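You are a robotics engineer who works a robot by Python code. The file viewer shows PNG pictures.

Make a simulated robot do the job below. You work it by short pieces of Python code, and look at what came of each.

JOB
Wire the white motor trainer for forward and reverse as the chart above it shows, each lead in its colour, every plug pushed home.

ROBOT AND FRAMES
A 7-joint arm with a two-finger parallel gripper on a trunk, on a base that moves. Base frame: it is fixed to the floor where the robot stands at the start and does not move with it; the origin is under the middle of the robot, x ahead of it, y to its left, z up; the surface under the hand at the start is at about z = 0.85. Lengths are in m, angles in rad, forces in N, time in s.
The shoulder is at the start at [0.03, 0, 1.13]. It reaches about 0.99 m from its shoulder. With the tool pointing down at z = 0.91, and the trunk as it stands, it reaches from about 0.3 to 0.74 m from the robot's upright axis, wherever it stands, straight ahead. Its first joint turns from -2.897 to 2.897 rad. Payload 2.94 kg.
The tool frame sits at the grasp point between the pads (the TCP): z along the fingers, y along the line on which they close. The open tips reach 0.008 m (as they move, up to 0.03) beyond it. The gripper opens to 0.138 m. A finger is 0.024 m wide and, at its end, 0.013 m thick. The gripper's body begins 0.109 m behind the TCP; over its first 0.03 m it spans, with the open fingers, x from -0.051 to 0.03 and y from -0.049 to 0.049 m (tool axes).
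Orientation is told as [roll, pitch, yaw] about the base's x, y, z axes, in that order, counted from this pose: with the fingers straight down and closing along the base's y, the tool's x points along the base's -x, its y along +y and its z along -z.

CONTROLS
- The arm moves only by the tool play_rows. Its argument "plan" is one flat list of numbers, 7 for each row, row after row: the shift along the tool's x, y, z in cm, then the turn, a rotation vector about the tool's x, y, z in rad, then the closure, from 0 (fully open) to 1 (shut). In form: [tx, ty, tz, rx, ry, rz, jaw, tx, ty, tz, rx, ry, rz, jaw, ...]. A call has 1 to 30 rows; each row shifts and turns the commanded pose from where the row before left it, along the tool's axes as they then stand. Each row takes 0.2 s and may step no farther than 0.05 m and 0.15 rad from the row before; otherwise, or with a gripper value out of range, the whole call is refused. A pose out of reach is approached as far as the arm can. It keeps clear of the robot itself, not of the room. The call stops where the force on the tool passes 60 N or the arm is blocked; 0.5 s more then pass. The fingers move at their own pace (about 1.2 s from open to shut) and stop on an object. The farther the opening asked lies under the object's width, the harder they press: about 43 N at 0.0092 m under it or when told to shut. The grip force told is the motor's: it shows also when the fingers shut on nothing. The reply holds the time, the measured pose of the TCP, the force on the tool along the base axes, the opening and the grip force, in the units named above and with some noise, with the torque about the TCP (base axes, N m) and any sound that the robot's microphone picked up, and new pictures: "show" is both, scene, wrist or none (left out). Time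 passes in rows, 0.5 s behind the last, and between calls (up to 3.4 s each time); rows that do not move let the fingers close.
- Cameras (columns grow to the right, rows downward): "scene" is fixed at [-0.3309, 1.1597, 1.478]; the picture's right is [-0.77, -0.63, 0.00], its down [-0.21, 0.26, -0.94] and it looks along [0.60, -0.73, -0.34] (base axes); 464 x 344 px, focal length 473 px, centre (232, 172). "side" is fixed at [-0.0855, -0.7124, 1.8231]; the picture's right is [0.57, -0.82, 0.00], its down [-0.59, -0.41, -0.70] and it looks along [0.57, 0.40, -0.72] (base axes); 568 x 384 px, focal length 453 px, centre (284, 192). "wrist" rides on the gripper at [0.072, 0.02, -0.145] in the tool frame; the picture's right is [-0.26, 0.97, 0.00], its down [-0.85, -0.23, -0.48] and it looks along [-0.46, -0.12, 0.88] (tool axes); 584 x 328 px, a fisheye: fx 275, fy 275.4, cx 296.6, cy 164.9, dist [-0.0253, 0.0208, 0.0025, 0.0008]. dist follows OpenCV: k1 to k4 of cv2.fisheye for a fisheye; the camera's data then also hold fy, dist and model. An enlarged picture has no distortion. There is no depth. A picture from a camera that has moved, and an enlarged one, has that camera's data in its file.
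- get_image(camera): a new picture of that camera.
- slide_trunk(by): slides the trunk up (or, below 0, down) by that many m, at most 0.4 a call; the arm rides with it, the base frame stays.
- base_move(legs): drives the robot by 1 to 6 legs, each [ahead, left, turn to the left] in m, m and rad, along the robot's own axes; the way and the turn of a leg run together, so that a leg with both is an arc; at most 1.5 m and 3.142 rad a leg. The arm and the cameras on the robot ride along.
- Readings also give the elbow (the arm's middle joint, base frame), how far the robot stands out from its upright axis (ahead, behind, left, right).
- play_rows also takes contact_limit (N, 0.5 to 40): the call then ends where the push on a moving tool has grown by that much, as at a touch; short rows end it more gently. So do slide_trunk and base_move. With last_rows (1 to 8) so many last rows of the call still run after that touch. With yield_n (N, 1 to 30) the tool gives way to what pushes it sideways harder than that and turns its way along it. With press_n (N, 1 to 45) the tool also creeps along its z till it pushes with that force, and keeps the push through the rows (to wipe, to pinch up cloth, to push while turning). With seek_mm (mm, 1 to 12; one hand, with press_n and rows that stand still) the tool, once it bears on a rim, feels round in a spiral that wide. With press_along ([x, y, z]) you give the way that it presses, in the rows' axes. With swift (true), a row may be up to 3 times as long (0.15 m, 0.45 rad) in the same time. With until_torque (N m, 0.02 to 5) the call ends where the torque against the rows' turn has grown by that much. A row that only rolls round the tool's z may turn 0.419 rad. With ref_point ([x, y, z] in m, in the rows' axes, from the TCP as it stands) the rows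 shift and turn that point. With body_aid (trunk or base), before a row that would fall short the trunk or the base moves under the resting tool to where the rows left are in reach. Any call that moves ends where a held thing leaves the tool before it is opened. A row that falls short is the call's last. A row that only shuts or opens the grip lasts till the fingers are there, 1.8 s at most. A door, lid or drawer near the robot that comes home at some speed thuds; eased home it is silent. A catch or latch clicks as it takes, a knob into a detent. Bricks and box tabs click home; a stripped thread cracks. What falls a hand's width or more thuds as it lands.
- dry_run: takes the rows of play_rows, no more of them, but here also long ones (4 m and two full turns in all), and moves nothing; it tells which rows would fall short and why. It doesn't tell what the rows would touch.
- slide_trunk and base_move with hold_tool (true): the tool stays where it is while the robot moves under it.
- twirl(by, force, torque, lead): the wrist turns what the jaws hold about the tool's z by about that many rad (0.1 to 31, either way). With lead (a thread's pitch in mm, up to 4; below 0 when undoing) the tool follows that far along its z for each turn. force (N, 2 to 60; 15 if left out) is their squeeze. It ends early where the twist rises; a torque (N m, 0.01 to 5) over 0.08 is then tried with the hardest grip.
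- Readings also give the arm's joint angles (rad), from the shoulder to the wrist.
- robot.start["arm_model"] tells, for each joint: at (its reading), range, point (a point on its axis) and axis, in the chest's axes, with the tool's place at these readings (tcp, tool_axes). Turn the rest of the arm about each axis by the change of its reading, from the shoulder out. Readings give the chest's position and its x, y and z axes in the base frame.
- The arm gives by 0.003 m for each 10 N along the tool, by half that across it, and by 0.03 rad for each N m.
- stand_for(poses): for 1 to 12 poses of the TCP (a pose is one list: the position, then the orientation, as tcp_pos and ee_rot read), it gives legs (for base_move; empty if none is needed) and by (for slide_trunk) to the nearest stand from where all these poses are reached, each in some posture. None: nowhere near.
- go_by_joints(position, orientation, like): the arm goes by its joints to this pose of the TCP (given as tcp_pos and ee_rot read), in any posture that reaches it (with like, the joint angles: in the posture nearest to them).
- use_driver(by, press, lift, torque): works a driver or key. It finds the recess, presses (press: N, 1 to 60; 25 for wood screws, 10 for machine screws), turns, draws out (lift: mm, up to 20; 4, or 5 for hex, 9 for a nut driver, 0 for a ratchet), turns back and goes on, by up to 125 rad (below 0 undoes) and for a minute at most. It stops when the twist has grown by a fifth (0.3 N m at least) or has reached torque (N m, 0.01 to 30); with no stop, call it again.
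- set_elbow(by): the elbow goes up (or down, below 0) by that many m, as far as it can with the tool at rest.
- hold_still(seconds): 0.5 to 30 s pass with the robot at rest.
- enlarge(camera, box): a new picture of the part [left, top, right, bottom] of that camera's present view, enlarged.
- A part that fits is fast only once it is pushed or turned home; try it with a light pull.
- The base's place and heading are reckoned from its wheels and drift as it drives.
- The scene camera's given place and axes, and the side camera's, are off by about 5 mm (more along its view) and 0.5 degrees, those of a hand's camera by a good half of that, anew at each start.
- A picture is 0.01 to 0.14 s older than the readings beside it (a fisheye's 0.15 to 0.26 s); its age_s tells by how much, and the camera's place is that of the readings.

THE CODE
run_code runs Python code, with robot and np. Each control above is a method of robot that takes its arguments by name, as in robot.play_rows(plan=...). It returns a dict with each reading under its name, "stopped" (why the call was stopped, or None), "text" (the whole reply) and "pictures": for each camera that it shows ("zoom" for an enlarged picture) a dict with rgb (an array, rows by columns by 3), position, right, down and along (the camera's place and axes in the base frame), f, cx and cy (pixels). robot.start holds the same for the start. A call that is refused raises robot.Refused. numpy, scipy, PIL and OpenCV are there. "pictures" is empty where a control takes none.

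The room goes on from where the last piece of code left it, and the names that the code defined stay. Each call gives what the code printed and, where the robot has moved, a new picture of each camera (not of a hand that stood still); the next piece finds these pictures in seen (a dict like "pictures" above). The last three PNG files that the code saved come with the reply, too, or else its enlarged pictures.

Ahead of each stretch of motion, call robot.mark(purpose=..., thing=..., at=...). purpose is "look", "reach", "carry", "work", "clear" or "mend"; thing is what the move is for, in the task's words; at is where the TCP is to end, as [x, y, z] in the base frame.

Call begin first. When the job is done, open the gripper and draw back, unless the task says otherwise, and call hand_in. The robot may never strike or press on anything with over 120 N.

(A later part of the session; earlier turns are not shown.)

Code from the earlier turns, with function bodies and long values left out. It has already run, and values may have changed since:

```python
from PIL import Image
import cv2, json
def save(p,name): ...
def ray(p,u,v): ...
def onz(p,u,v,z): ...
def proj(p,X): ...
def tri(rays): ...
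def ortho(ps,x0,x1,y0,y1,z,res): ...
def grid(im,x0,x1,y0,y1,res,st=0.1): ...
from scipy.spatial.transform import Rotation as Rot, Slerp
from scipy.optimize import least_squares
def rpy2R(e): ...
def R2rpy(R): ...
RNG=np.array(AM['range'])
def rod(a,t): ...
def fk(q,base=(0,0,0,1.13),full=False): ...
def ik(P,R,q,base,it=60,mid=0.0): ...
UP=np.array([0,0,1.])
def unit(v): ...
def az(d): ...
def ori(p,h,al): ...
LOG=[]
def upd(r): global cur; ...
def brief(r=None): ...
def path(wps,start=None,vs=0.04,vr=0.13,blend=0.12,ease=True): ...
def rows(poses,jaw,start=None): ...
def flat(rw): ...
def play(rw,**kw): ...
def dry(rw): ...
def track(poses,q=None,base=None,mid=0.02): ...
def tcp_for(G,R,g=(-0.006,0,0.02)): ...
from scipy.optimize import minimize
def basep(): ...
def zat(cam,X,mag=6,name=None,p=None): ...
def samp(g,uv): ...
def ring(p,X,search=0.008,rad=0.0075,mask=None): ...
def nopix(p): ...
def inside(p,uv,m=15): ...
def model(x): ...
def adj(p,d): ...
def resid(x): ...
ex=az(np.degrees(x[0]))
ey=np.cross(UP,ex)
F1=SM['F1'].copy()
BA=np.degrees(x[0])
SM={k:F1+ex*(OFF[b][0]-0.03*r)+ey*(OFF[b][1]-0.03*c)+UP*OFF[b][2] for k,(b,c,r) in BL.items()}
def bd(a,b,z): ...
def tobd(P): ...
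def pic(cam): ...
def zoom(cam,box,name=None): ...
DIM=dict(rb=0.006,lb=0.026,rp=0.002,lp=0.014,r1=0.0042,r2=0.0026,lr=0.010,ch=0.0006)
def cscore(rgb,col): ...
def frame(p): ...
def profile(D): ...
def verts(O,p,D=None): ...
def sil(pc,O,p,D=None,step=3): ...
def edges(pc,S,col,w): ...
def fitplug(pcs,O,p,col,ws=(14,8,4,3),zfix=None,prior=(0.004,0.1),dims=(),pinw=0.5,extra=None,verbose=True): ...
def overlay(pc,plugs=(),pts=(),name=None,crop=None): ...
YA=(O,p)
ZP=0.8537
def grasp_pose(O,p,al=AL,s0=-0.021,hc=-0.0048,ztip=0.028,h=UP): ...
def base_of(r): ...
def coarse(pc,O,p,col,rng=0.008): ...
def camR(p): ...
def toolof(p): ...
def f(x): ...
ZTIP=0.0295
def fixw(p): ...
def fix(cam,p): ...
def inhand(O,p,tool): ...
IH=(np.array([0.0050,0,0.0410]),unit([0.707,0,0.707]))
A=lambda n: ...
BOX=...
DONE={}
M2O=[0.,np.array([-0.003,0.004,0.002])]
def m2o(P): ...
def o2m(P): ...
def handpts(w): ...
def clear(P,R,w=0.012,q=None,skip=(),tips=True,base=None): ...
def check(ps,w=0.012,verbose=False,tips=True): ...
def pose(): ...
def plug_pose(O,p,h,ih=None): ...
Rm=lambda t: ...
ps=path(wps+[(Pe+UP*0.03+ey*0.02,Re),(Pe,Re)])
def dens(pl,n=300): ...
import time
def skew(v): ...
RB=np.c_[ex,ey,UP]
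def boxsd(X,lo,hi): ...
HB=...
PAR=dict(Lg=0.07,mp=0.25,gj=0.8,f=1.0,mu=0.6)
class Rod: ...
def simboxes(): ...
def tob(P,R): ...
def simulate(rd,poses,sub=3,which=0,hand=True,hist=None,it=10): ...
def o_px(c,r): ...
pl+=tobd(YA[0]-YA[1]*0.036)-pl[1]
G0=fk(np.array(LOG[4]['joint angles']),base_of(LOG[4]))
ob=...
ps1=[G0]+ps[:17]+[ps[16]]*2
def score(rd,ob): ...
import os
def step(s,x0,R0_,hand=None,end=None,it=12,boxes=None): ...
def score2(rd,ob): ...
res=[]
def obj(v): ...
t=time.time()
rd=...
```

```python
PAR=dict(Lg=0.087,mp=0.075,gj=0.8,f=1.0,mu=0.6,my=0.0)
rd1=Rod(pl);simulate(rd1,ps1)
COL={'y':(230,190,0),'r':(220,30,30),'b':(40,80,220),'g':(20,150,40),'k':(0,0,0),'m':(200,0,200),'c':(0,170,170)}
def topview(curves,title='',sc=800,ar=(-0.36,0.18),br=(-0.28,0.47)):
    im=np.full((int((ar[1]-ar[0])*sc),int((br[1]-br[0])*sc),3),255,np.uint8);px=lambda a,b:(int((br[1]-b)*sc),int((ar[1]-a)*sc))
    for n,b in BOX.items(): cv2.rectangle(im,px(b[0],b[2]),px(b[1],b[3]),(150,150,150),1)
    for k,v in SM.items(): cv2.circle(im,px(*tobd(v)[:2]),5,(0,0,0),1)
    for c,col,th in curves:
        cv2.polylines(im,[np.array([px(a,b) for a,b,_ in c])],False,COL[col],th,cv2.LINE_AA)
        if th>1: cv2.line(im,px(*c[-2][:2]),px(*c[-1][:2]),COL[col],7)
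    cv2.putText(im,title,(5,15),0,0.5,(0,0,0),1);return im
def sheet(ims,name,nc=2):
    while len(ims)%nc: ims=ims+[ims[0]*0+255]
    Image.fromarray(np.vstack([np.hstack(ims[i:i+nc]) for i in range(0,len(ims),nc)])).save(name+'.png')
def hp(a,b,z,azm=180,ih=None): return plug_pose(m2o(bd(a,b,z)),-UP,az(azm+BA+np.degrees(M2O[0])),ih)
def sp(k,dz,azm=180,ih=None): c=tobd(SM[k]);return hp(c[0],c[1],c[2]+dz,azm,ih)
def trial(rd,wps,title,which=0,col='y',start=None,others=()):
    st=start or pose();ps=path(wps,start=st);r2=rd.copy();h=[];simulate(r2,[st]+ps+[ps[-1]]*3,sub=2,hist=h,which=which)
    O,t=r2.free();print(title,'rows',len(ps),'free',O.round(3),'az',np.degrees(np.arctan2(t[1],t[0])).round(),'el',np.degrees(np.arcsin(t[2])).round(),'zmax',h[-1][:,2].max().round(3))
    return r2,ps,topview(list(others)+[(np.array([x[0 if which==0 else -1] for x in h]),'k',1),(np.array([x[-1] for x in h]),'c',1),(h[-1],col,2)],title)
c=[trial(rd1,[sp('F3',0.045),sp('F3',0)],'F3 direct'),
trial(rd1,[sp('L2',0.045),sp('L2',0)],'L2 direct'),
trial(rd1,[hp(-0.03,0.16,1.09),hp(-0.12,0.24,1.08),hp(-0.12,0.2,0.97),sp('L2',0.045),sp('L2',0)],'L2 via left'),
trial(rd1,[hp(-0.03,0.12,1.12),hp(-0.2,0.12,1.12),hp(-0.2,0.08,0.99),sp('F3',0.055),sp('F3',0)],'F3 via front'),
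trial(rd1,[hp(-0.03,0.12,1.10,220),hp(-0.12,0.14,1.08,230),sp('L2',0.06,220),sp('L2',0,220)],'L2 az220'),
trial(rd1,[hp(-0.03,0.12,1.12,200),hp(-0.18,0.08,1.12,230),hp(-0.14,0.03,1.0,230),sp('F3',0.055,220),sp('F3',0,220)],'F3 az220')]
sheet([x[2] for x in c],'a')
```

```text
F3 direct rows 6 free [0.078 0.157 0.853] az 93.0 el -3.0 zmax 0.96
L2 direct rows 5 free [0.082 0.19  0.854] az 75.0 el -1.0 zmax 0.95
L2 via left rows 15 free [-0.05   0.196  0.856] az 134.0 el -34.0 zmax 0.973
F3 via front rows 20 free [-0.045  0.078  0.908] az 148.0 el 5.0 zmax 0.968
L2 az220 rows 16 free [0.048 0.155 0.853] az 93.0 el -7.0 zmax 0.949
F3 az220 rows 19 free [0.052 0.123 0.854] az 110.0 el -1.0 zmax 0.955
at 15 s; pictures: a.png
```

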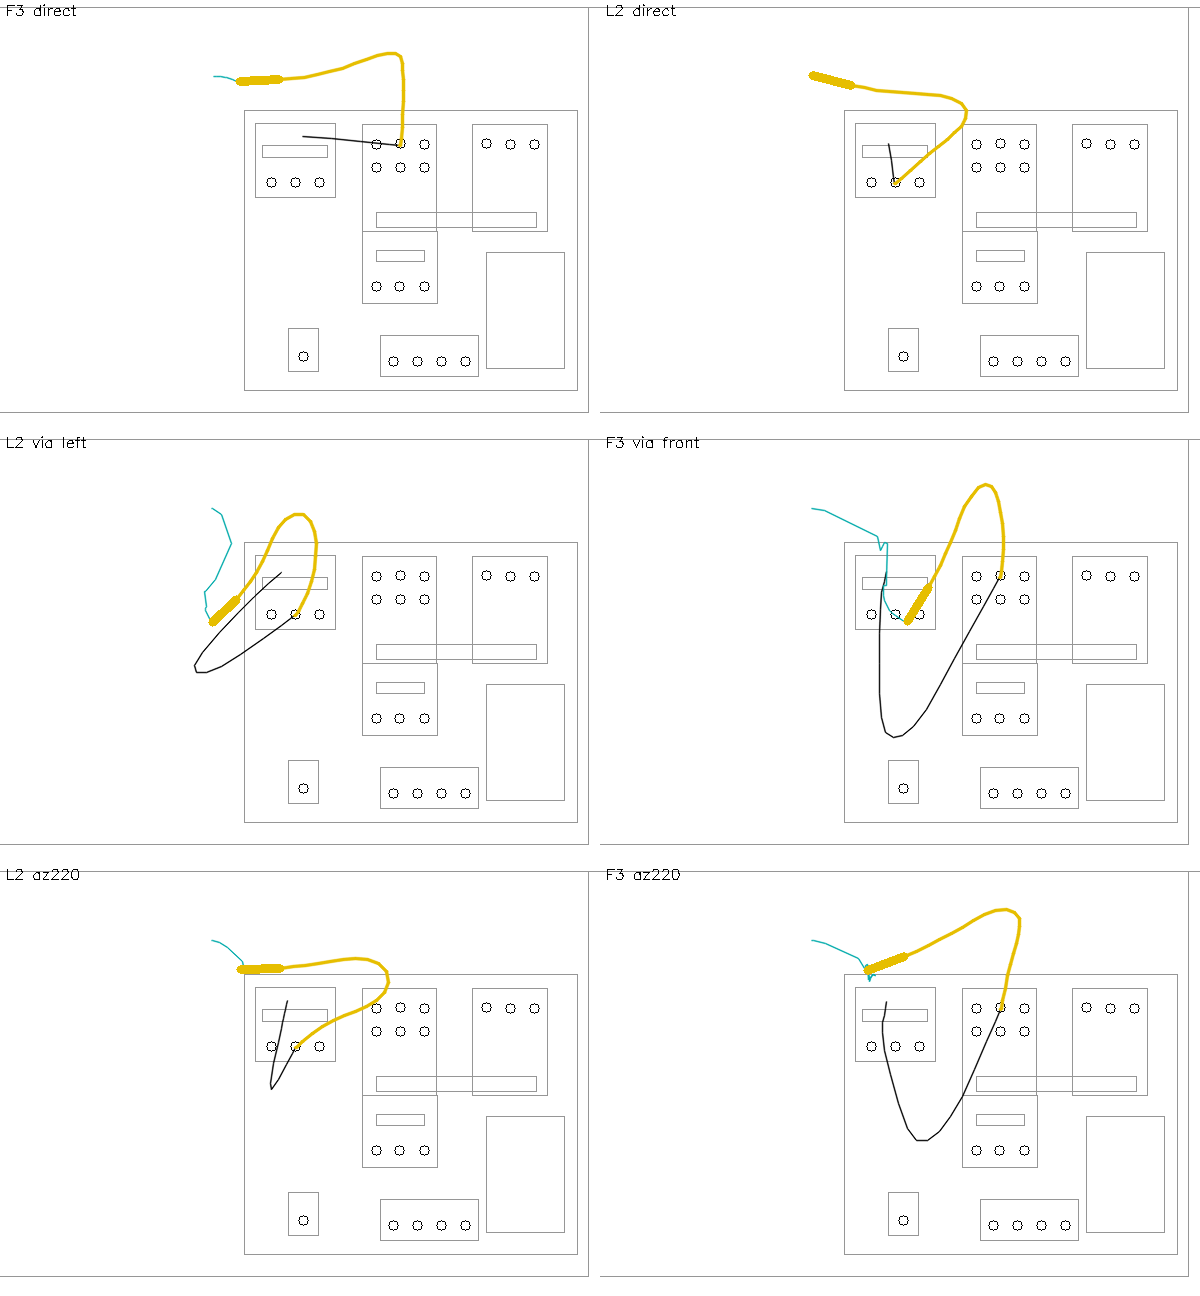

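```python
def gpose(O,p,al,roll=0,s0=-0.0215,hc=-0.0037):
    p=unit(p);h=unit(UP-(UP@p)*p);h=rod(p,np.radians(roll))@h
    return grasp_pose(O,p,al,s0,hc,ZTIP,h)
def ikbest(P,R,base=None,seeds=None):
    base=base or basep();best=None;w=P-R[:,2]*0.272;a=-(np.arctan2(w[1]-base[1],w[0]-base[0])-base[2])
    for s5,s7 in seeds or ((0,0),(1,1.3),(-1,-1.3),(1,-1.3),(-1,1.3),(0,2.6),(0,-2.6)):
        q,e=ik(P,R,[a,0.8,0,1.4,s5,0.8,s7],base,it=25)
        if e<2e-4:
            m=np.minimum(q-RNG[:,0],RNG[:,1]-q).min();sc=min(m,0.4)-0.1*abs(q[2])
            if best is None or sc>best[0]: best=(sc,m,q)
            if sc>0.35: break
    return best
def graspable(Ob,tb,als=(35,45,55,65),rolls=(0,),verbose=True,base=None,w=0.026):
    O=m2o(bd(*Ob));p=rod((0,0,1),M2O[0])@RB@tb;out=[]
    for al in als:
        for ro in rolls:
            P,R=gpose(O,p,al,ro);b=ikbest(P,R,base);c1=clear(P,R,w,tips=False);c2=clear(P,R,w)
            out.append((al,ro,b and round(b[1],2),c1,c2))
            if verbose: print('  ',al,ro,b and b[2].round(2),c1,c2[:2])
    return out
c=[trial(rd1,[hp(0.0,0.2,1.1,200),hp(-0.1,0.26,1.1,235),hp(-0.1,0.22,0.99,240),sp('L2',0.045,240),sp('L2',0,240)],'A'),
trial(rd1,[hp(0.0,0.14,1.2,200),hp(-0.1,0.2,1.2,250),hp(-0.08,0.18,0.99,260),sp('L2',0.045,260),sp('L2',0,260)],'B'),
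trial(rd1,[hp(0.0,0.14,1.2,190),hp(-0.15,0.25,1.2,190),hp(-0.15,0.25,0.97,190),sp('L2',0.045,190),sp('L2',0,190)],'C'),
trial(rd1,[hp(0.0,0.2,1.08,190),hp(-0.15,0.3,1.04,190),hp(-0.15,0.22,0.97,210),sp('L2',0.045,220),sp('L2',0,220)],'D'),
trial(rd1,[hp(0.0,0.14,1.2,200),hp(-0.18,0.1,1.2,250),hp(-0.18,0.08,1.0,260),sp('F3',0.045,260),sp('F3',0,260)],'E'),
trial(rd1,[hp(0.0,0.14,1.2,190),hp(-0.2,0.06,1.2,190),hp(-0.2,0.06,1.03,190),sp('F3',0.045,190),sp('F3',0,190)],'F')]
sheet([x[2] for x in c],'a')
for x in c: print();graspable(*x[0].free(),als=(40,55))
```

```text
A rows 19 free [-0.039  0.291  0.854] az 120.0 el -0.0 zmax 0.949
B rows 22 free [-0.066  0.247  0.854] az 143.0 el -0.0 zmax 0.948
C rows 23 free [-0.086  0.259  0.853] az 135.0 el -3.0 zmax 0.957
D rows 18 free [0.058 0.209 0.853] az 22.0 el -9.0 zmax 0.961
E rows 25 free [-0.167  0.159  0.864] az 144.0 el -23.0 zmax 0.968
F rows 23 free [-0.15   0.079  0.86 ] az 170.0 el -34.0 zmax 0.986

   40 0 None (0.001, 'lever', (-0.051, -0.05, -0.109)) (0.0005, 'table')
   55 0 [0.1  1.34 0.03 0.53 0.46 1.63 0.92] (0.0263, 'table', (-0.012, -0.013, -0.002)) (0.0004, 'table')

   40 0 None (-0.013, 'wall', (0.0, 0.0, -0.272)) (-0.013, 'wall')
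   55 0 None (0.0263, 'table', (-0.012, -0.013, -0.002)) (0.0004, 'table')

   40 0 None (0.0065, 'lever', (-0.051, -0.05, -0.109)) (0.001, 'table')
   55 0 [0.09 1.22 0.01 0.75 0.35 1.61 0.66] (0.0275, 'table', (-0.012, -0.013, -0.002)) (0.0009, 'table')

   40 0 [0.38 0.83 0.36 1.72 1.47 0.1  1.13] (0.0034, 'brk', (-0.012, 0.035, -0.03)) (0.0033, 'table')
   55 0 [-0.16  0.88 -0.34  1.46  0.86  0.56  2.09] (0.0109, 'brk', (-0.012, 0.035, -0.03)) (0.0032, 'table')

   40 0 [ 0.19  0.91 -0.02  1.29  0.21  1.37  0.36] (0.0357, 'board', (-0.012, -0.013, -0.002)) (0.0076, 'board')
   55 0 [ 0.09  0.71 -0.07  1.61  0.17  1.01  0.4 ] (0.0383, 'board', (-0.012, -0.013, -0.002)) (0.0074, 'board')

   40 0 [ 0.22  0.85 -0.    1.34 -0.01  1.22 -0.02] (0.0249, 'ovl', (-0.012, -0.033, -0.002)) (0.0074, 'board')
   55 0 [ 0.22  0.65  0.    1.7  -0.    0.81 -0.02] (0.0264, 'ovl', (-0.012, -0.033, -0.002)) (0.0073, 'board')
at 15 s; pictures: a.png
```

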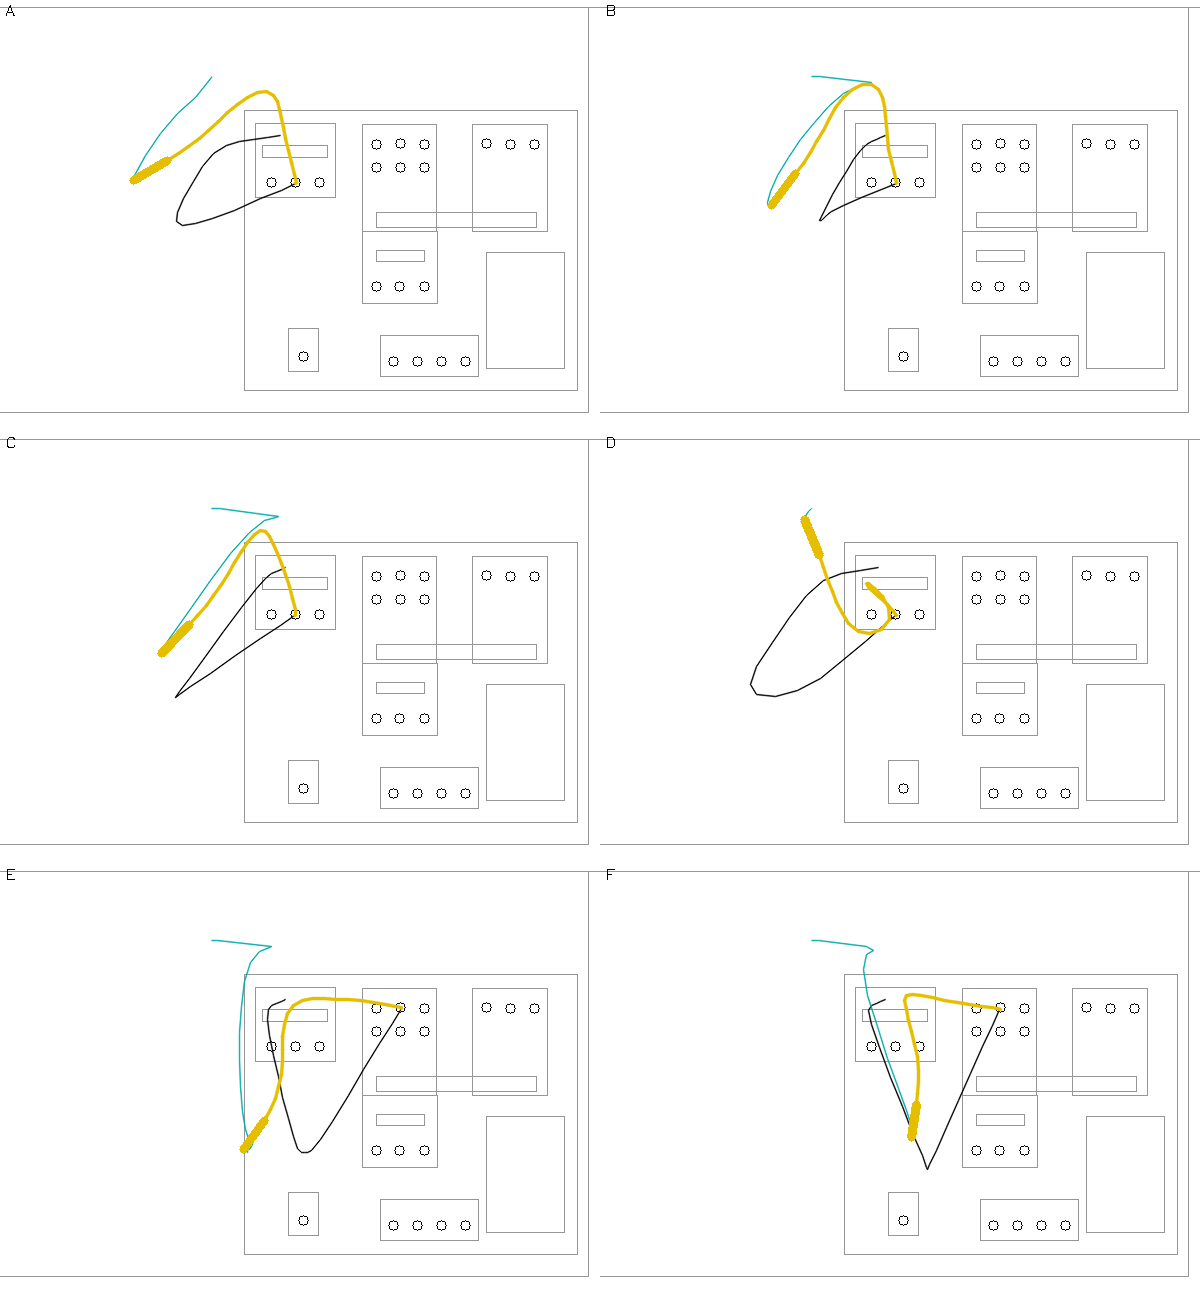

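```python
st=pose();r2,ps2,_=trial(rd1,[hp(-0.02,0.11,1.17,185),hp(-0.2,0.07,1.17,190)],'lift');check(ps2)
print(r2.nodes()[::2].round(3))
play(rows(ps2,1));brief()
ps2=[st]+ps2
X=bd(-0.15,0.08,1.05);ca=zat('scene',X,mag=3.5,name='a');cb=zat('side',X,mag=3,name='b')
```

```text
lift rows 11 free [-0.146  0.089  0.955] az 135.0 el -77.0 zmax 1.217
rows 11 ik 0.0 q_end [ 0.27 -0.29 -0.25  2.2   0.65  0.69 -1.09] max dq 0.11 min clear 0 (0.1056, 'lever', (0.012, -0.019, 0.03)) end (0.2776, 'ovl', (0.012, -0.019, 0.03))
[[-0.202  0.069  1.202]
 [-0.177  0.059  1.217]
 [-0.149  0.048  1.206]
 [-0.127  0.039  1.184]
 [-0.108  0.032  1.159]
 [-0.094  0.033  1.131]
 [-0.093  0.044  1.102]
 [-0.106  0.057  1.075]
 [-0.121  0.068  1.049]
 [-0.132  0.077  1.021]
 [-0.14   0.084  0.99 ]]
t 18.2 tcp [ 0.5007 -0.3759  1.2022] rot [-0.003 -0.791  0.277] F [-0.1, -1.1, 0.3] w 0.012 gf 42.8 
 q [-0.19, -0.358, -0.621, 2.211, 0.407, 0.597, -0.894] stop None
at 19 s; pictures: scene, wrist, side, a.png, b.png
```

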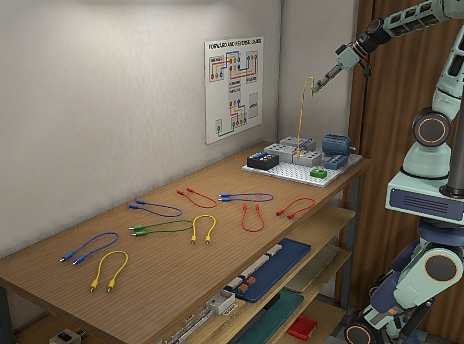

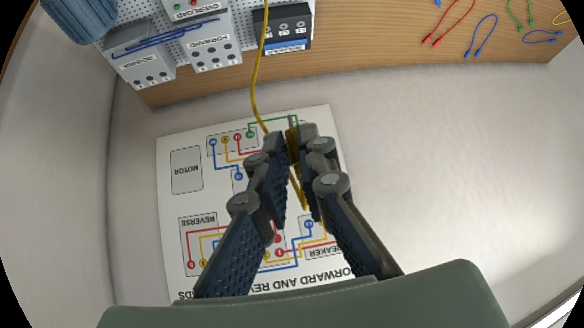

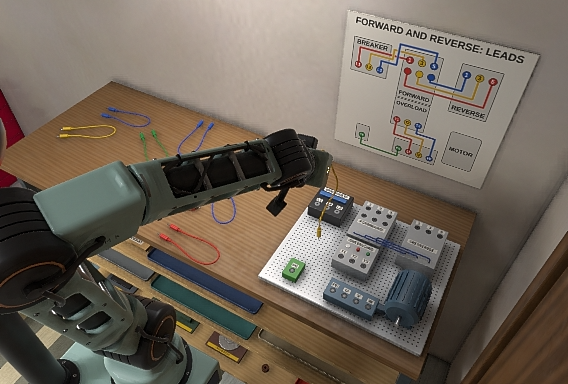

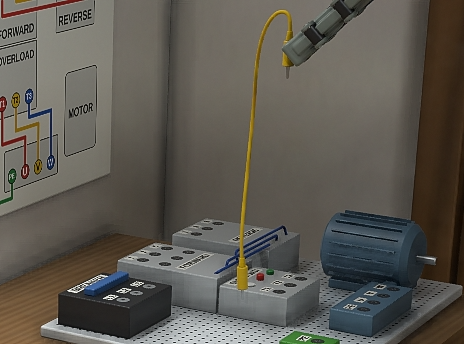

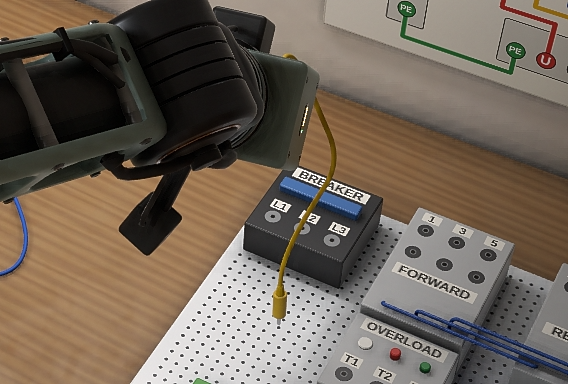

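```python
def match(pa,la,pb,lb):
    lb=dens(lb,400);C=np.array([[tri([ray(pa,*uv),ray(pb,*w)]) for w in lb] for uv in la],dtype=object)
    E=np.array([[c[1][0] for c in row] for row in C]);D=E.copy()
    for i in range(1,len(la)): D[i]+=np.minimum.accumulate(D[i-1])
    j=D[-1].argmin();out=[]
    for i in range(len(la)-1,-1,-1):
        j=D[i][:j+1].argmin();out.append(tobd(C[i][j][0]))
    return np.array(out[::-1])
ob2=match(cb,[(293,57),(317,100),(325,122),(333,150),(333,170),(325,192),(312,212),(297,235),(286,262),(280,285),(278,327)],ca,[(281,11),(270,16),(262,35),(257,60),(253,100),(249,150),(245,200),(242,256),(242,303)]);print(ob2.round(3))
_init=Rod.__init__
def step2(s,*a,**k): return step(s,*a,**k)
import inspect
KM=lambda s:np.r_[s.par.get('k0',1),np.ones(s.N-1),s.par.get('k0',1)][:,None]
src=None
def step(s,x0,R0_,hand=None,end=None,it=12,boxes=None):
        p=s.par;N=s.N;EI=p['Lg']**3;k=EI/s.l[1]*np.array([p['gj'],1,1])*KM(s);Xp=s.pts();Rp=s.R.copy()
        s.x0=np.array(x0);s.R[0]=R0_;w=np.r_[np.repeat(s.l[1:-1]/2,2),np.array([0.3,0.3,0.3,0.1])*p['mp']];kc=600.
        bx=boxes if boxes is not None else simboxes();lo=bx[:,::2];hi=bx[:,1::2];n=3*(N+1);Nf=getattr(s,'Nf',np.zeros(len(w)));nrm=getattr(s,'nrm',np.tile(UP,(len(w),1)));ii=np.arange(N+1)
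        for itn in range(it):
            X=s.pts();arm=s.R[s.pj,:,0]*s.ps[:,None];J=s.jac(s.pj,arm);g=(w[:,None]*J[:,2]).sum(0)
            th=Rot.from_matrix(np.swapaxes(s.R[:-1],1,2)@s.R[1:]).as_rotvec();e=th-p['f']*s.th0;Rm=s.R[:-1]@Rot.from_rotvec(th/2).as_matrix()
            M=np.einsum('nij,nj->ni',Rm,k*e);G=M.copy();G[:-1]-=M[1:];g+=G.ravel();K=np.einsum('nij,nj,nkj->nik',Rm,k,Rm)
            H=np.zeros((N+1,3,N+1,3));H[ii,:,ii]=K;H[ii[:-1],:,ii[:-1]]+=K[1:];H[ii[:-1],:,ii[1:]]=-K[1:];H[ii[1:],:,ii[:-1]]=-K[1:];H=H.reshape(n,n)
            d,nn=boxsd(X,lo,hi)
            if hand is not None:
                d2,n2=boxsd((X-hand[0])@hand[1],HB[:,::2],HB[:,1::2]);
                if end is not None: d2[-6:]=1
                d=np.c_[d,d2];nn=np.concatenate([nn,n2@hand[1].T],1)
            pen=s.pr[:,None]-d;I,Bi=np.nonzero(pen>-0.0003);Nn=np.zeros(len(w))
            if len(I):
                Jn=np.einsum('ci,cin->cn',nn[I,Bi],J[I]);pe=np.clip(pen[I,Bi]+0.0003,0,0.002);kk=kc*np.where(I>=2*N,0.2,0.1);g-=(kk*pe)@Jn;H+=(Jn.T*kk)@Jn
                st=Bi<len(bx);np.add.at(Nn,I[st],(kk*pe)[st]);nrm[I[st]]=nn[I,Bi][st]
            Nf=0.6*Nf+0.4*np.minimum(Nn,0.5);I=np.nonzero(Nf>1e-4)[0]
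            if len(I):
                off=-nrm[I]*s.pr[I,None];Jc=s.jac(s.pj[I],arm[I]+off);dr=Rot.from_matrix(s.R[s.pj[I]]@np.swapaxes(Rp[s.pj[I]],1,2)).as_rotvec()
                D=X[I]-Xp[I]+np.cross(dr,off);T=np.eye(3)-nrm[I][:,:,None]*nrm[I][:,None];D=np.einsum('cij,cj->ci',T,D);Jt=T@Jc
                ww=p['mu']*Nf[I]/np.sqrt((D**2).sum(1)+0.0003**2);g+=np.einsum('c,ci,cin->n',ww,D,Jt);Jw=(Jt*np.sqrt(ww)[:,None,None]).reshape(-1,n);H+=Jw.T@Jw
            if end is not None:
                Je=s.jac(np.array([N+1]),np.zeros((1,3)))[0];de=s.nodes()[-2]-end[0];g+=2000*de@Je;H+=2000*Je.T@Je
                dr=Rot.from_matrix(s.R[-1]@end[1].T).as_rotvec();g[-3:]+=1.0*dr;H[-3:,-3:]+=np.eye(3)
            Jw=(J*np.sqrt(w*14)[:,None,None]).reshape(-1,n);H+=Jw.T@Jw+np.eye(n)*0.003
            dq=-np.linalg.solve(H,g);dq*=min(1,0.25/np.abs(dq).max());s.R[1:]=Rot.from_rotvec(dq.reshape(-1,3)).as_matrix()@s.R[1:]
        s.Nf=Nf;s.nrm=nrm
Rod.step=step
res=[]
def obj(v):
    par={**PAR,'Lg':v[0]*0.1,'mp':abs(v[1])*0.2,'gj':abs(v[2]),'f':v[3],'k0':30};rd=Rod(pl,par=par);simulate(rd,ps1,sub=2,it=8);s1=score2(rd,ob);simulate(rd,ps2+[ps2[-1]]*3,sub=1);s2=score2(rd,ob2);res.append((np.hypot(s1,s2),s1,s2,par,rd));return res[-1][0]
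o=minimize(obj,[0.88,0.7,0.8,1.0],method='Nelder-Mead',options=dict(maxfev=55,initial_simplex=[[0.85,0.5,0.8,1.0],[0.75,0.4,0.8,1],[0.85,0.8,0.8,1],[0.85,0.5,0.4,1],[0.88,0.5,0.8,0.8]]))
res.sort(key=lambda x:x[0])
for s,s1,s2,par,rd in res[:4]: print(round(s1,4),round(s2,4),{k:round(float(v),3) for k,v in par.items()})
print(res[0][4].nodes()[::2].round(3))
```

```text
[[-0.189  0.066  1.223]
 [-0.162  0.056  1.167]
 [-0.157  0.05   1.145]
 [-0.153  0.043  1.116]
 [-0.152  0.041  1.095]
 [-0.152  0.045  1.07 ]
 [-0.155  0.053  1.047]
 [-0.159  0.062  1.018]
 [-0.161  0.068  0.984]
 [-0.163  0.071  0.955]
 [-0.164  0.068  0.903]]
0.0203 0.0327 {'Lg': 0.074, 'mp': 0.042, 'gj': 0.556, 'f': 0.936, 'mu': 0.6, 'my': 0.0, 'k0': 30.0}
0.0199 0.0331 {'Lg': 0.075, 'mp': 0.047, 'gj': 0.597, 'f': 0.936, 'mu': 0.6, 'my': 0.0, 'k0': 30.0}
0.02 0.033 {'Lg': 0.075, 'mp': 0.047, 'gj': 0.594, 'f': 0.954, 'mu': 0.6, 'my': 0.0, 'k0': 30.0}
0.0202 0.0329 {'Lg': 0.074, 'mp': 0.046, 'gj': 0.602, 'f': 0.97, 'mu': 0.6, 'my': 0.0, 'k0': 30.0}
[[-0.202  0.069  1.202]
 [-0.19   0.057  1.226]
 [-0.168  0.037  1.216]
 [-0.152  0.023  1.192]
 [-0.141  0.011  1.164]
 [-0.131  0.006  1.135]
 [-0.128  0.014  1.104]
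 [-0.132  0.029  1.076]
 [-0.139  0.043  1.048]
 [-0.144  0.053  1.018]
 [-0.148  0.06   0.987]]
at 19 s; pictures: none, as the robot has not moved
```

```python
rdh=res[0][4];Ph=tob(*pose())
def relax(rd,par,n=6):
    r=rd.copy();r.par=par
    for i in range(n): r.step(r.x0,r.R[0].copy(),Ph,it=12)
    return r
def mk(v): return {**PAR,'Lg':abs(v[0])*0.1,'mp':abs(v[1])*0.2,'gj':abs(v[2]),'f':v[3],'k0':30}
def rs(v):
    r=relax(rdh,mk(v));c=dens(r.nodes(),400);d=ob2[:,None]-c;i=np.linalg.norm(d,axis=2).argmin(1);return np.r_[d[np.arange(len(i)),i].ravel(),r.nodes()[-1]-ob2[-1],0.002*(v[2]-0.8)]
for v0 in ([0.7,1,0.8,1.0],[0.8,2,0.8,0.5]):
    s=least_squares(rs,v0,diff_step=0.02,max_nfev=15);print(mk(s.x),np.sqrt((s.fun**2).mean()*3))
print(relax(rdh,mk(s.x)).nodes()[::2].round(3));PH=mk(s.x)
for mu in (0.05,0.15,0.3,0.6):
    rd=Rod(pl,par={**PH,'mu':mu});simulate(rd,ps1,sub=2,it=10);print(mu,score2(rd,ob),rd.nodes()[[2,10,-1]].round(3).tolist())
```

```text
{'Lg': np.float64(0.061670613274969005), 'mp': np.float64(0.1396917636976527), 'gj': np.float64(1.8923696481329868), 'f': np.float64(0.22508353630689393), 'mu': 0.6, 'my': 0.0, 'k0': 30} 0.010574375473922164
{'Lg': np.float64(0.07531267635786851), 'mp': np.float64(0.48014816880865285), 'gj': np.float64(2.169899231056045), 'f': np.float64(0.050243619059856984), 'mu': 0.6, 'my': 0.0, 'k0': 30} 0.011209249764178714
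[[-0.202  0.069  1.202]
 [-0.186  0.064  1.221]
 [-0.166  0.058  1.198]
 [-0.16   0.056  1.166]
 [-0.158  0.056  1.134]
 [-0.158  0.056  1.103]
 [-0.158  0.056  1.071]
 [-0.157  0.056  1.039]
 [-0.157  0.056  1.007]
 [-0.157  0.057  0.975]
 [-0.157  0.057  0.942]]
0.05 0.07772255757875667 [[0.033, 0.093, 1.045], [0.108, 0.109, 0.946], [0.171, 0.153, 0.756]]
0.15 0.05365355964671463 [[0.03, 0.089, 1.049], [0.089, 0.094, 0.952], [0.097, 0.261, 0.849]]
0.3 0.08743417949558978 [[0.032, 0.095, 1.05], [0.089, 0.135, 0.957], [0.092, 0.302, 0.849]]
0.6 0.11249212983612368 [[0.031, 0.101, 1.05], [0.077, 0.168, 0.964], [0.091, 0.333, 0.848]]
at 19 s; pictures: none, as the robot has not moved
```

```python
def step(s,x0,R0_,hand=None,end=None,it=12,boxes=None):
        p=s.par;N=s.N;EI=p['Lg']**3;k=EI/s.l[1]*np.array([p['gj'],1,1])*KM(s);Xp=s.pts();Rp=s.R.copy()
        thp=Rot.from_matrix(np.swapaxes(s.R[:-1],1,2)@s.R[1:]).as_rotvec();my=p.get('my',0);kv=k*p.get('tau',0)/getattr(s,'dt',0.1)
        s.x0=np.array(x0);dR=R0_@s.R[0].T;s.R[0]=R0_;w=np.r_[np.repeat(s.l[1:-1]/2,2),np.array([0.3,0.3,0.3,0.1])*p['mp']];kc=600.
        bx=boxes if boxes is not None else simboxes();lo=bx[:,::2];hi=bx[:,1::2];n=3*(N+1);Nf=getattr(s,'Nf',np.zeros(len(w)));nrm=getattr(s,'nrm',np.tile(UP,(len(w),1)));ii=np.arange(N+1)
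        for itn in range(it):
            X=s.pts();arm=s.R[s.pj,:,0]*s.ps[:,None];J=s.jac(s.pj,arm);g=(w[:,None]*J[:,2]).sum(0)
            th=Rot.from_matrix(np.swapaxes(s.R[:-1],1,2)@s.R[1:]).as_rotvec();e=th-p['f']*s.th0;Rm=s.R[:-1]@Rot.from_rotvec(th/2).as_matrix()
            kf=kv+my/np.sqrt((th-thp)**2+(0.03 if itn<2 else 0.004)**2)
            M=np.einsum('nij,nj->ni',Rm,k*e+kf*(th-thp));G=M.copy();G[:-1]-=M[1:];g+=G.ravel();K=np.einsum('nij,nj,nkj->nik',Rm,k+kf,Rm)
            H=np.zeros((N+1,3,N+1,3));H[ii,:,ii]=K;H[ii[:-1],:,ii[:-1]]+=K[1:];H[ii[:-1],:,ii[1:]]=-K[1:];H[ii[1:],:,ii[:-1]]=-K[1:];H=H.reshape(n,n)
            d,nn=boxsd(X,lo,hi)
            if hand is not None:
                d2,n2=boxsd((X-hand[0])@hand[1],HB[:,::2],HB[:,1::2]);
                if end is not None: d2[-6:]=1
                d=np.c_[d,d2];nn=np.concatenate([nn,n2@hand[1].T],1)
            pen=s.pr[:,None]-d;I,Bi=np.nonzero(pen>-0.0003);Nn=np.zeros(len(w))
            if len(I):
                Jn=np.einsum('ci,cin->cn',nn[I,Bi],J[I]);pe=np.clip(pen[I,Bi]+0.0003,0,0.002);kk=kc*np.where(I>=2*N,0.2+p['mp'],0.1);g-=(kk*pe)@Jn;H+=(Jn.T*kk)@Jn
                st=Bi<len(bx);np.add.at(Nn,I[st],(kk*pe)[st]);nrm[I[st]]=nn[I,Bi][st]
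            Nf=0.6*Nf+0.4*np.minimum(Nn,0.5);I=np.nonzero(Nf>1e-4)[0]
            if len(I):
                off=-nrm[I]*s.pr[I,None];Jc=s.jac(s.pj[I],arm[I]+off);dr=Rot.from_matrix(s.R[s.pj[I]]@np.swapaxes(Rp[s.pj[I]],1,2)).as_rotvec()
                D=X[I]-Xp[I]+np.cross(dr,off);T=np.eye(3)-nrm[I][:,:,None]*nrm[I][:,None];D=np.einsum('cij,cj->ci',T,D);Jt=T@Jc
                ww=p['mu']*Nf[I]/np.sqrt((D**2).sum(1)+0.0003**2);g+=np.einsum('c,ci,cin->n',ww,D,Jt);Jw=(Jt*np.sqrt(ww)[:,None,None]).reshape(-1,n);H+=Jw.T@Jw
            if end is not None:
                Je=s.jac(np.array([N+1]),np.zeros((1,3)))[0];de=s.nodes()[-2]-end[0];g+=2000*de@Je;H+=2000*Je.T@Je
                dr=Rot.from_matrix(s.R[-1]@end[1].T).as_rotvec();g[-3:]+=1.0*dr;H[-3:,-3:]+=np.eye(3)
            Jw=(J*np.sqrt(w*14)[:,None,None]).reshape(-1,n);H+=Jw.T@Jw+np.eye(n)*0.003
            dq=-np.linalg.solve(H,g);dq*=min(1,0.25/np.abs(dq).max());s.R[1:]=Rot.from_rotvec(dq.reshape(-1,3)).as_matrix()@s.R[1:]
        s.Nf=Nf;s.nrm=nrm
Rod.step=step
def run12(par):
    rd=Rod(pl,par=par);simulate(rd,ps1+[ps1[-1]]*2,sub=2,it=8);s1=score2(rd,ob);simulate(rd,ps2+[ps2[-1]]*4,sub=2,it=6);return s1,score2(rd,ob2),rd
rng=np.random.default_rng(0);res=[];t=time.time()
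while time.time()-t<80:
    par=dict(Lg=rng.uniform(0.045,0.085),mp=rng.uniform(0.08,0.45),gj=rng.uniform(0.5,1.5),f=rng.choice([0,0.3,0.6,1.0]),mu=rng.uniform(0.15,0.7),my=rng.choice([0,0,0.002,0.005]),tau=rng.choice([0,0.3,1,3]),k0=30)
    s1,s2,rd=run12(par);res.append((np.hypot(s1,s2),s1,s2,par,rd))
res.sort(key=lambda x:x[0]);print(len(res))
for s,s1,s2,par,rd in res[:12]: print(round(s1,4),round(s2,4),{k:round(float(v),3) for k,v in par.items()})
```

```text
56
0.0322 0.0259 {'Lg': 0.076, 'mp': 0.169, 'gj': 1.376, 'f': 1.0, 'mu': 0.182, 'my': 0.002, 'tau': 0.3, 'k0': 30.0}
0.0392 0.0241 {'Lg': 0.075, 'mp': 0.146, 'gj': 0.888, 'f': 1.0, 'mu': 0.549, 'my': 0.0, 'tau': 0.3, 'k0': 30.0}
0.0501 0.0113 {'Lg': 0.065, 'mp': 0.141, 'gj': 1.174, 'f': 0.6, 'mu': 0.325, 'my': 0.0, 'tau': 1.0, 'k0': 30.0}
0.0314 0.0462 {'Lg': 0.067, 'mp': 0.191, 'gj': 0.923, 'f': 1.0, 'mu': 0.166, 'my': 0.0, 'tau': 0.0, 'k0': 30.0}
0.0497 0.0263 {'Lg': 0.084, 'mp': 0.298, 'gj': 0.82, 'f': 1.0, 'mu': 0.52, 'my': 0.0, 'tau': 1.0, 'k0': 30.0}
0.0454 0.0391 {'Lg': 0.078, 'mp': 0.084, 'gj': 0.865, 'f': 0.3, 'mu': 0.193, 'my': 0.0, 'tau': 1.0, 'k0': 30.0}
0.041 0.0468 {'Lg': 0.082, 'mp': 0.104, 'gj': 1.341, 'f': 0.6, 'mu': 0.187, 'my': 0.002, 'tau': 0.3, 'k0': 30.0}
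0.061 0.0162 {'Lg': 0.067, 'mp': 0.244, 'gj': 1.431, 'f': 0.3, 'mu': 0.172, 'my': 0.005, 'tau': 1.0, 'k0': 30.0}
0.063 0.0102 {'Lg': 0.072, 'mp': 0.321, 'gj': 1.188, 'f': 1.0, 'mu': 0.364, 'my': 0.005, 'tau': 0.0, 'k0': 30.0}
0.0613 0.022 {'Lg': 0.085, 'mp': 0.431, 'gj': 0.96, 'f': 1.0, 'mu': 0.424, 'my': 0.005, 'tau': 0.3, 'k0': 30.0}
0.0593 0.0288 {'Lg': 0.076, 'mp': 0.26, 'gj': 0.923, 'f': 0.0, 'mu': 0.198, 'my': 0.005, 'tau': 3.0, 'k0': 30.0}
0.0646 0.0224 {'Lg': 0.051, 'mp': 0.247, 'gj': 1.296, 'f': 0.6, 'mu': 0.179, 'my': 0.0, 'tau': 1.0, 'k0': 30.0}
at 19 s; pictures: none, as the robot has not moved
```

```python
ENS=[res[i][3] for i in (0,1,2,8)];PAR=dict(Lg=0.071,mp=0.2,gj=1.2,f=0.85,mu=0.35,my=0.001,tau=0.4,k0=30)
RD=[res[i][4] for i in (0,1,2,8)]
def trials(rds,wps,title,which=0,col='y',start=None,others=(),ps=None):
    st=start or pose();ps=ps or path(wps,start=st);cs=list(others);out=[];print(title,'rows',len(ps))
    for rd in rds:
        r2=rd.copy();h=[];simulate(r2,[st]+ps+[ps[-1]]*4,sub=2,hist=h,which=which,it=7);O,t=r2.free();out.append(r2)
        print('   free',O.round(3),'az',np.degrees(np.arctan2(t[1],t[0])).round(),'el',np.degrees(np.arcsin(t[2])).round(),'zmax',h[-1][:,2].max().round(3));cs.append((h[-1],col,2))
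    cs.append((np.array([x[0 if which==0 else -1] for x in h]),'k',1))
    return out,ps,topview(cs,title)
c=[trials(RD,[hp(-0.2,0.08,1.11,190),hp(-0.1,0.03,1.04,185),sp('F3',0.05),sp('F3',0.0)],'a'),
trials(RD,[hp(-0.19,0.11,1.10,190),hp(-0.13,0.02,1.03,185),sp('F3',0.05),sp('F3',0.0)],'b'),
trials(RD,[hp(-0.2,0.11,1.10,190),hp(-0.19,0.0,1.02,195),sp('F3',0.05,195),sp('F3',0.0,195)],'c'),
trials(RD,[sp('F3',0.05),sp('F3',0.0)],'d')]
sheet([x[2] for x in c],'a')
```

```text
a rows 11
   free [-0.128  0.08   0.849] az 158.0 el -1.0 zmax 0.965
   free [-0.13   0.066  0.858] az 154.0 el -39.0 zmax 0.988
   free [-0.152  0.067  0.849] az 166.0 el -0.0 zmax 0.968
   free [-0.152  0.075  0.849] az 159.0 el -1.0 zmax 0.963
b rows 12
   free [-0.127  0.1    0.849] az 148.0 el -1.0 zmax 0.966
   free [-0.131  0.085  0.85 ] az 148.0 el -15.0 zmax 0.974
   free [-0.148  0.082  0.849] az 160.0 el -0.0 zmax 0.969
   free [-0.15  0.09  0.85] az 152.0 el -12.0 zmax 0.963
c rows 13
   free [-0.135  0.1    0.849] az 147.0 el -1.0 zmax 0.965
   free [-0.14   0.085  0.849] az 148.0 el -1.0 zmax 0.975
   free [-0.153  0.08   0.849] az 159.0 el -1.0 zmax 0.967
   free [-0.155  0.086  0.849] az 155.0 el -1.0 zmax 0.967
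d rows 10
   free [-0.089  0.05   0.849] az 166.0 el -1.0 zmax 0.967
   free [-0.102  0.041  0.854] az 161.0 el -45.0 zmax 0.988
   free [-0.136  0.051  0.849] az 167.0 el -1.0 zmax 0.965
   free [-0.136  0.059  0.849] az 160.0 el -1.0 zmax 0.964
at 19 s; pictures: a.png
```

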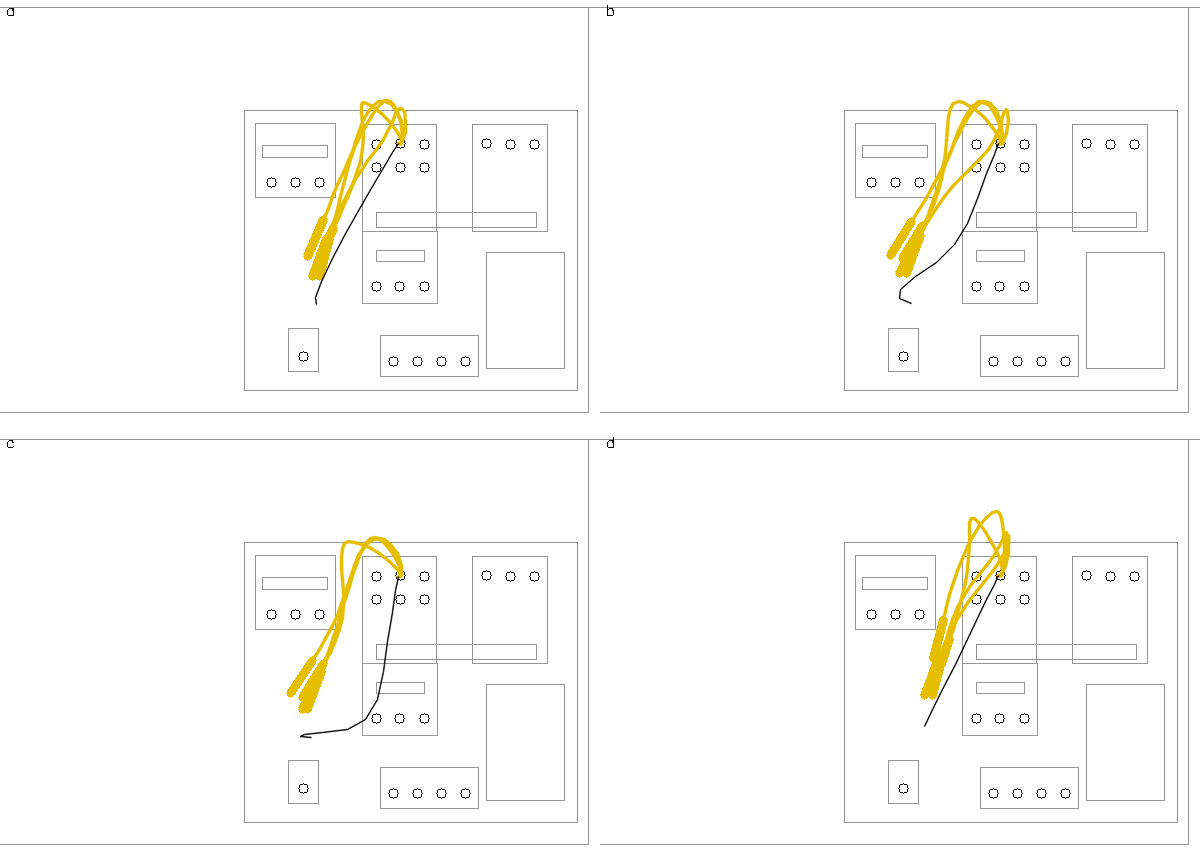

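```python
def simboxes():
    b=[(x[:4]+(0.5,x[5]) if n!='table' else x[:4]+(0.5,ZP-0.006)) for n,x in BOX.items() if n not in('rwall','btn')]
    for k in DONE: c=tobd(SM[k]);b.append((c[0]-0.006,c[0]+0.006,c[1]-0.006,c[1]+0.006,0.5,c[2]+0.03))
    return np.array(b)
st=pose();ps3=path([hp(-0.19,0.11,1.10,190),hp(-0.13,0.02,1.03,185),sp('F3',0.06),sp('F3',0.03)]);check(ps3)
play(rows(ps3,1));brief();print(ps3[-1][0],pose()[0]);ps3=[st]+ps3
za=zoom('wrist',[245,70,355,180],'a');zb=zat('scene',SM['F3']+UP*0.02,name='b');zc=zat('side',bd(-0.1,0.05,0.89),mag=3.5,name='c')
```

```text
rows 11 ik 0.0001 q_end [-0.23  0.84 -0.95  1.86  1.9   0.83 -1.82] max dq 0.5 min clear 10 (0.0333, 'fwd', (0.012, -0.006, 0.03)) end (0.0333, 'fwd', (0.012, -0.006, 0.03))
t 23.4 tcp [ 0.7113 -0.4495  0.9688] rot [ 0.002 -0.786  0.093] F [0.4, 1.1, -0.3] w 0.012 gf 42.9 
 q [-0.192, 0.812, -0.899, 1.852, 1.88, 0.794, -1.827] stop None
[ 0.7085 -0.4508  0.9703] [ 0.7115 -0.4509  0.9709]
at 24 s; pictures: scene, wrist, side, a.png, b.png, c.png
```

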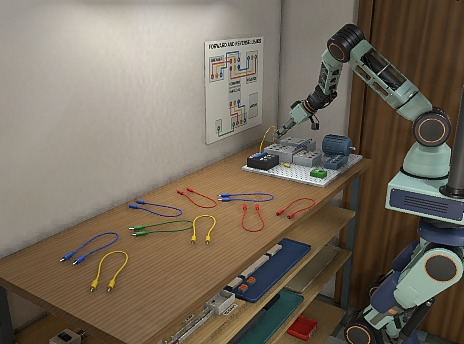

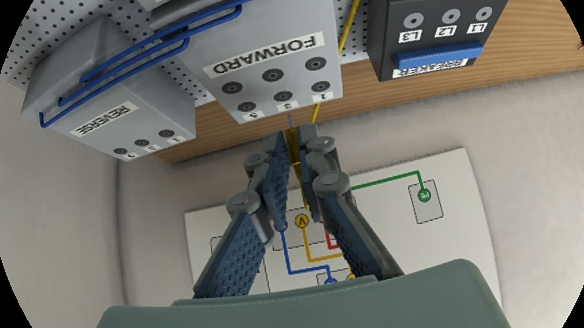

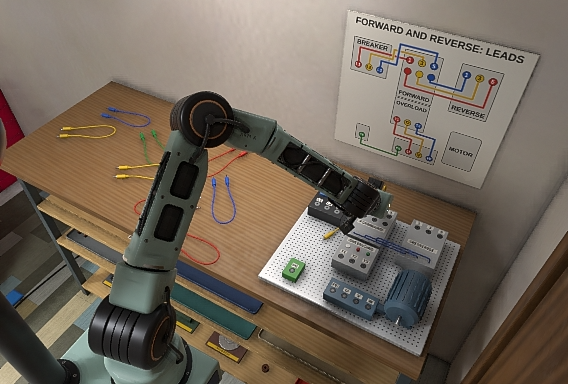

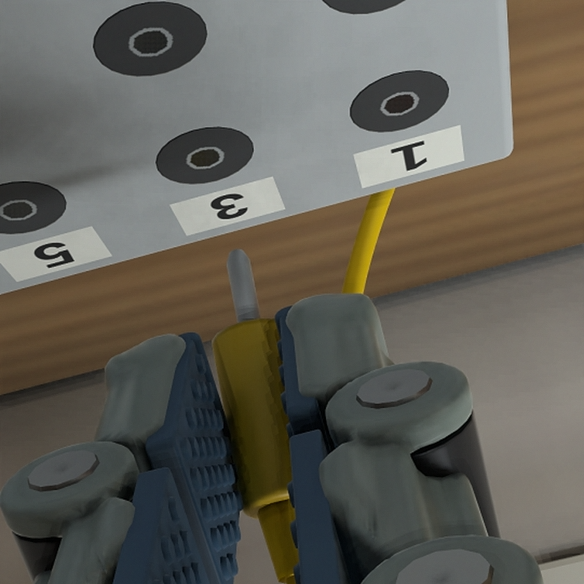

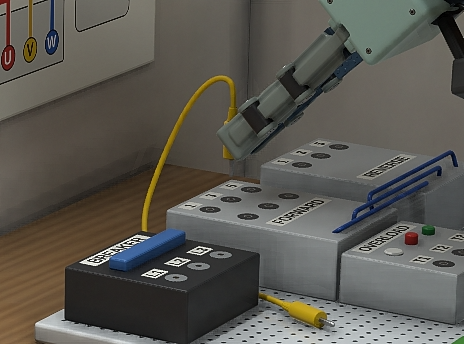

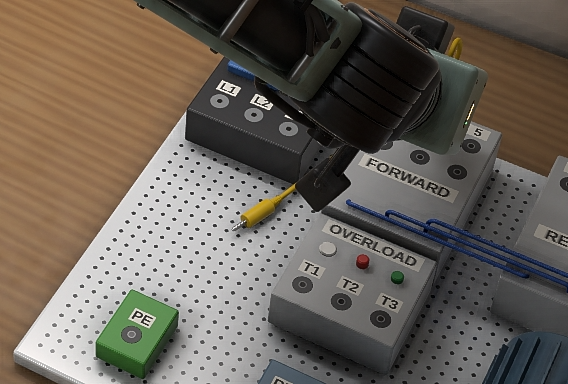

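```python
def tomap(pc):
    """wrist picture with its camera put into the map frame by the present M2O"""
    Rz=rod((0,0,1),-M2O[0]);q=dict(pc);q['position']=o2m(pc['position'])
    for k in('right','down','along'): q[k]=Rz@pc[k]
    q['tool']=(o2m(pc['tool'][0]),Rz@pc['tool'][1]);return q
def adjw(pc,d):
    q=adj(pc,d);R=Rot.from_rotvec(d[3:]).as_matrix();q['tool']=(q['position']+R@(pc['tool'][0]-pc['position']),R@pc['tool'][1]);return q
PNP=[]
def locate(search=0.006,verbose=True,keys=None):
    pw=tomap(pic('wrist'));ks=[k for k in (keys or SM) if k not in DONE and inside(pw,proj(pw,SM[k])[0],14) and np.linalg.norm(SM[k]-pw['position'])<0.45]
    ks.sort(key=lambda k:np.linalg.norm(SM[k]-pw['tool'][0]));zs=[];got=[]
    for k in ks:
        z=next((z for z in zs if inside(z,proj(z,SM[k])[0],75)),None)
        if z is None: z=tomap(zat('wrist',SM[k],mag=5,p=pw));zs.append(z)
        uv,s,c=ring(z,SM[k],search)
        if abs(s[0]-7.5)<0.25 and s[1]>18: got.append((k,nopix(z),uv))
    def fit(got):
        f=lambda d:np.r_[np.concatenate([(proj(adj(z,d),SM[k])[0]-uv)/0.5 for k,z,uv in got]),d[:3]/0.01,d[3:5]/0.005,d[5]/0.015]
        return least_squares(f,np.zeros(6),loss='cauchy',f_scale=2,x_scale=0.001)
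    if not got: print('no sockets');return None
    s=fit(got);e=np.linalg.norm(s.fun[:-6].reshape(-1,2),axis=1)*0.5;got=[g for g,x in zip(got,e) if x<2.5];s=fit(got)
    if verbose: print('sockets',[g[0] for g in got],'adj',s.x,'rms px',(np.sqrt((s.fun[:-6]**2).mean())*0.5).round(2))
    PNP.append((nopix(pw),s.x,pose(),len(got),(M2O[0],M2O[1].copy())));return s.x
def wz(d,box=(245,70,355,180),name=None): return adjw(tomap(zoom('wrist',box,name)),d)
def held(z,col,ih,depth=0.0005,tilt=0.03):
    P,R=z['tool'];O=P+R@ih[0];p=R@ih[1];v=unit(O-z['position']);O0=O.copy();p0=p.copy()
    exf=lambda O2,p2:[(O2-O0)@v/depth]*3+[(p2-p0)@v/tilt]*3
    O,p=fitplug([z],O,p,col,ws=(8,4,3),prior=(0.003,0.2),pinw=1.0,extra=exf);return O,p
d=locate();z=wz(d);O,p=held(z,'y',IH);print('in hand',inhand(O,p,z['tool']),'tip-socket',(O+p*DIM['lp']-SM['F3'])@RB,'axis',p@RB)
O_,p_=held(z,'y',IH,0.01,0.3);print('free fit',inhand(O_,p_,z['tool']))
overlay(z,[(O,p)],[SM['F3'],SM['F1'],SM['G3']],name='a');overlay(zat('scene',SM['F3']+UP*0.02,mag=12),[(O,p)],[SM['F3']],name='b');
```

```text
sockets ['G3', 'F3', 'G1', 'G5', 'F1', 'F5', 'L3', 'R1', 'L2', 'R3', 'R5'] adj [-0.002   0.0021 -0.0004  0.0003 -0.0002 -0.0042] rms px 0.32
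plug [ 0.7381 -0.4506  0.9356] [-0.0086  0.0034 -1.    ] n [117] med 0.89 {}
in hand (array([ 0.005 , -0.0001,  0.0411]), array([0.7131, 0.003 , 0.701 ])) tip-socket [0.0013 0.0017 0.016 ] axis [-0.0082  0.0042 -1.    ]
plug [ 0.7516 -0.4512  0.929 ] [-0.0913  0.0185 -0.9957] n [126] med 0.45 {}
free fit (array([ 0.0002, -0.002 ,  0.0552]), array([0.7674, 0.0256, 0.6407]))
at 24 s; pictures: a.png, b.png
```

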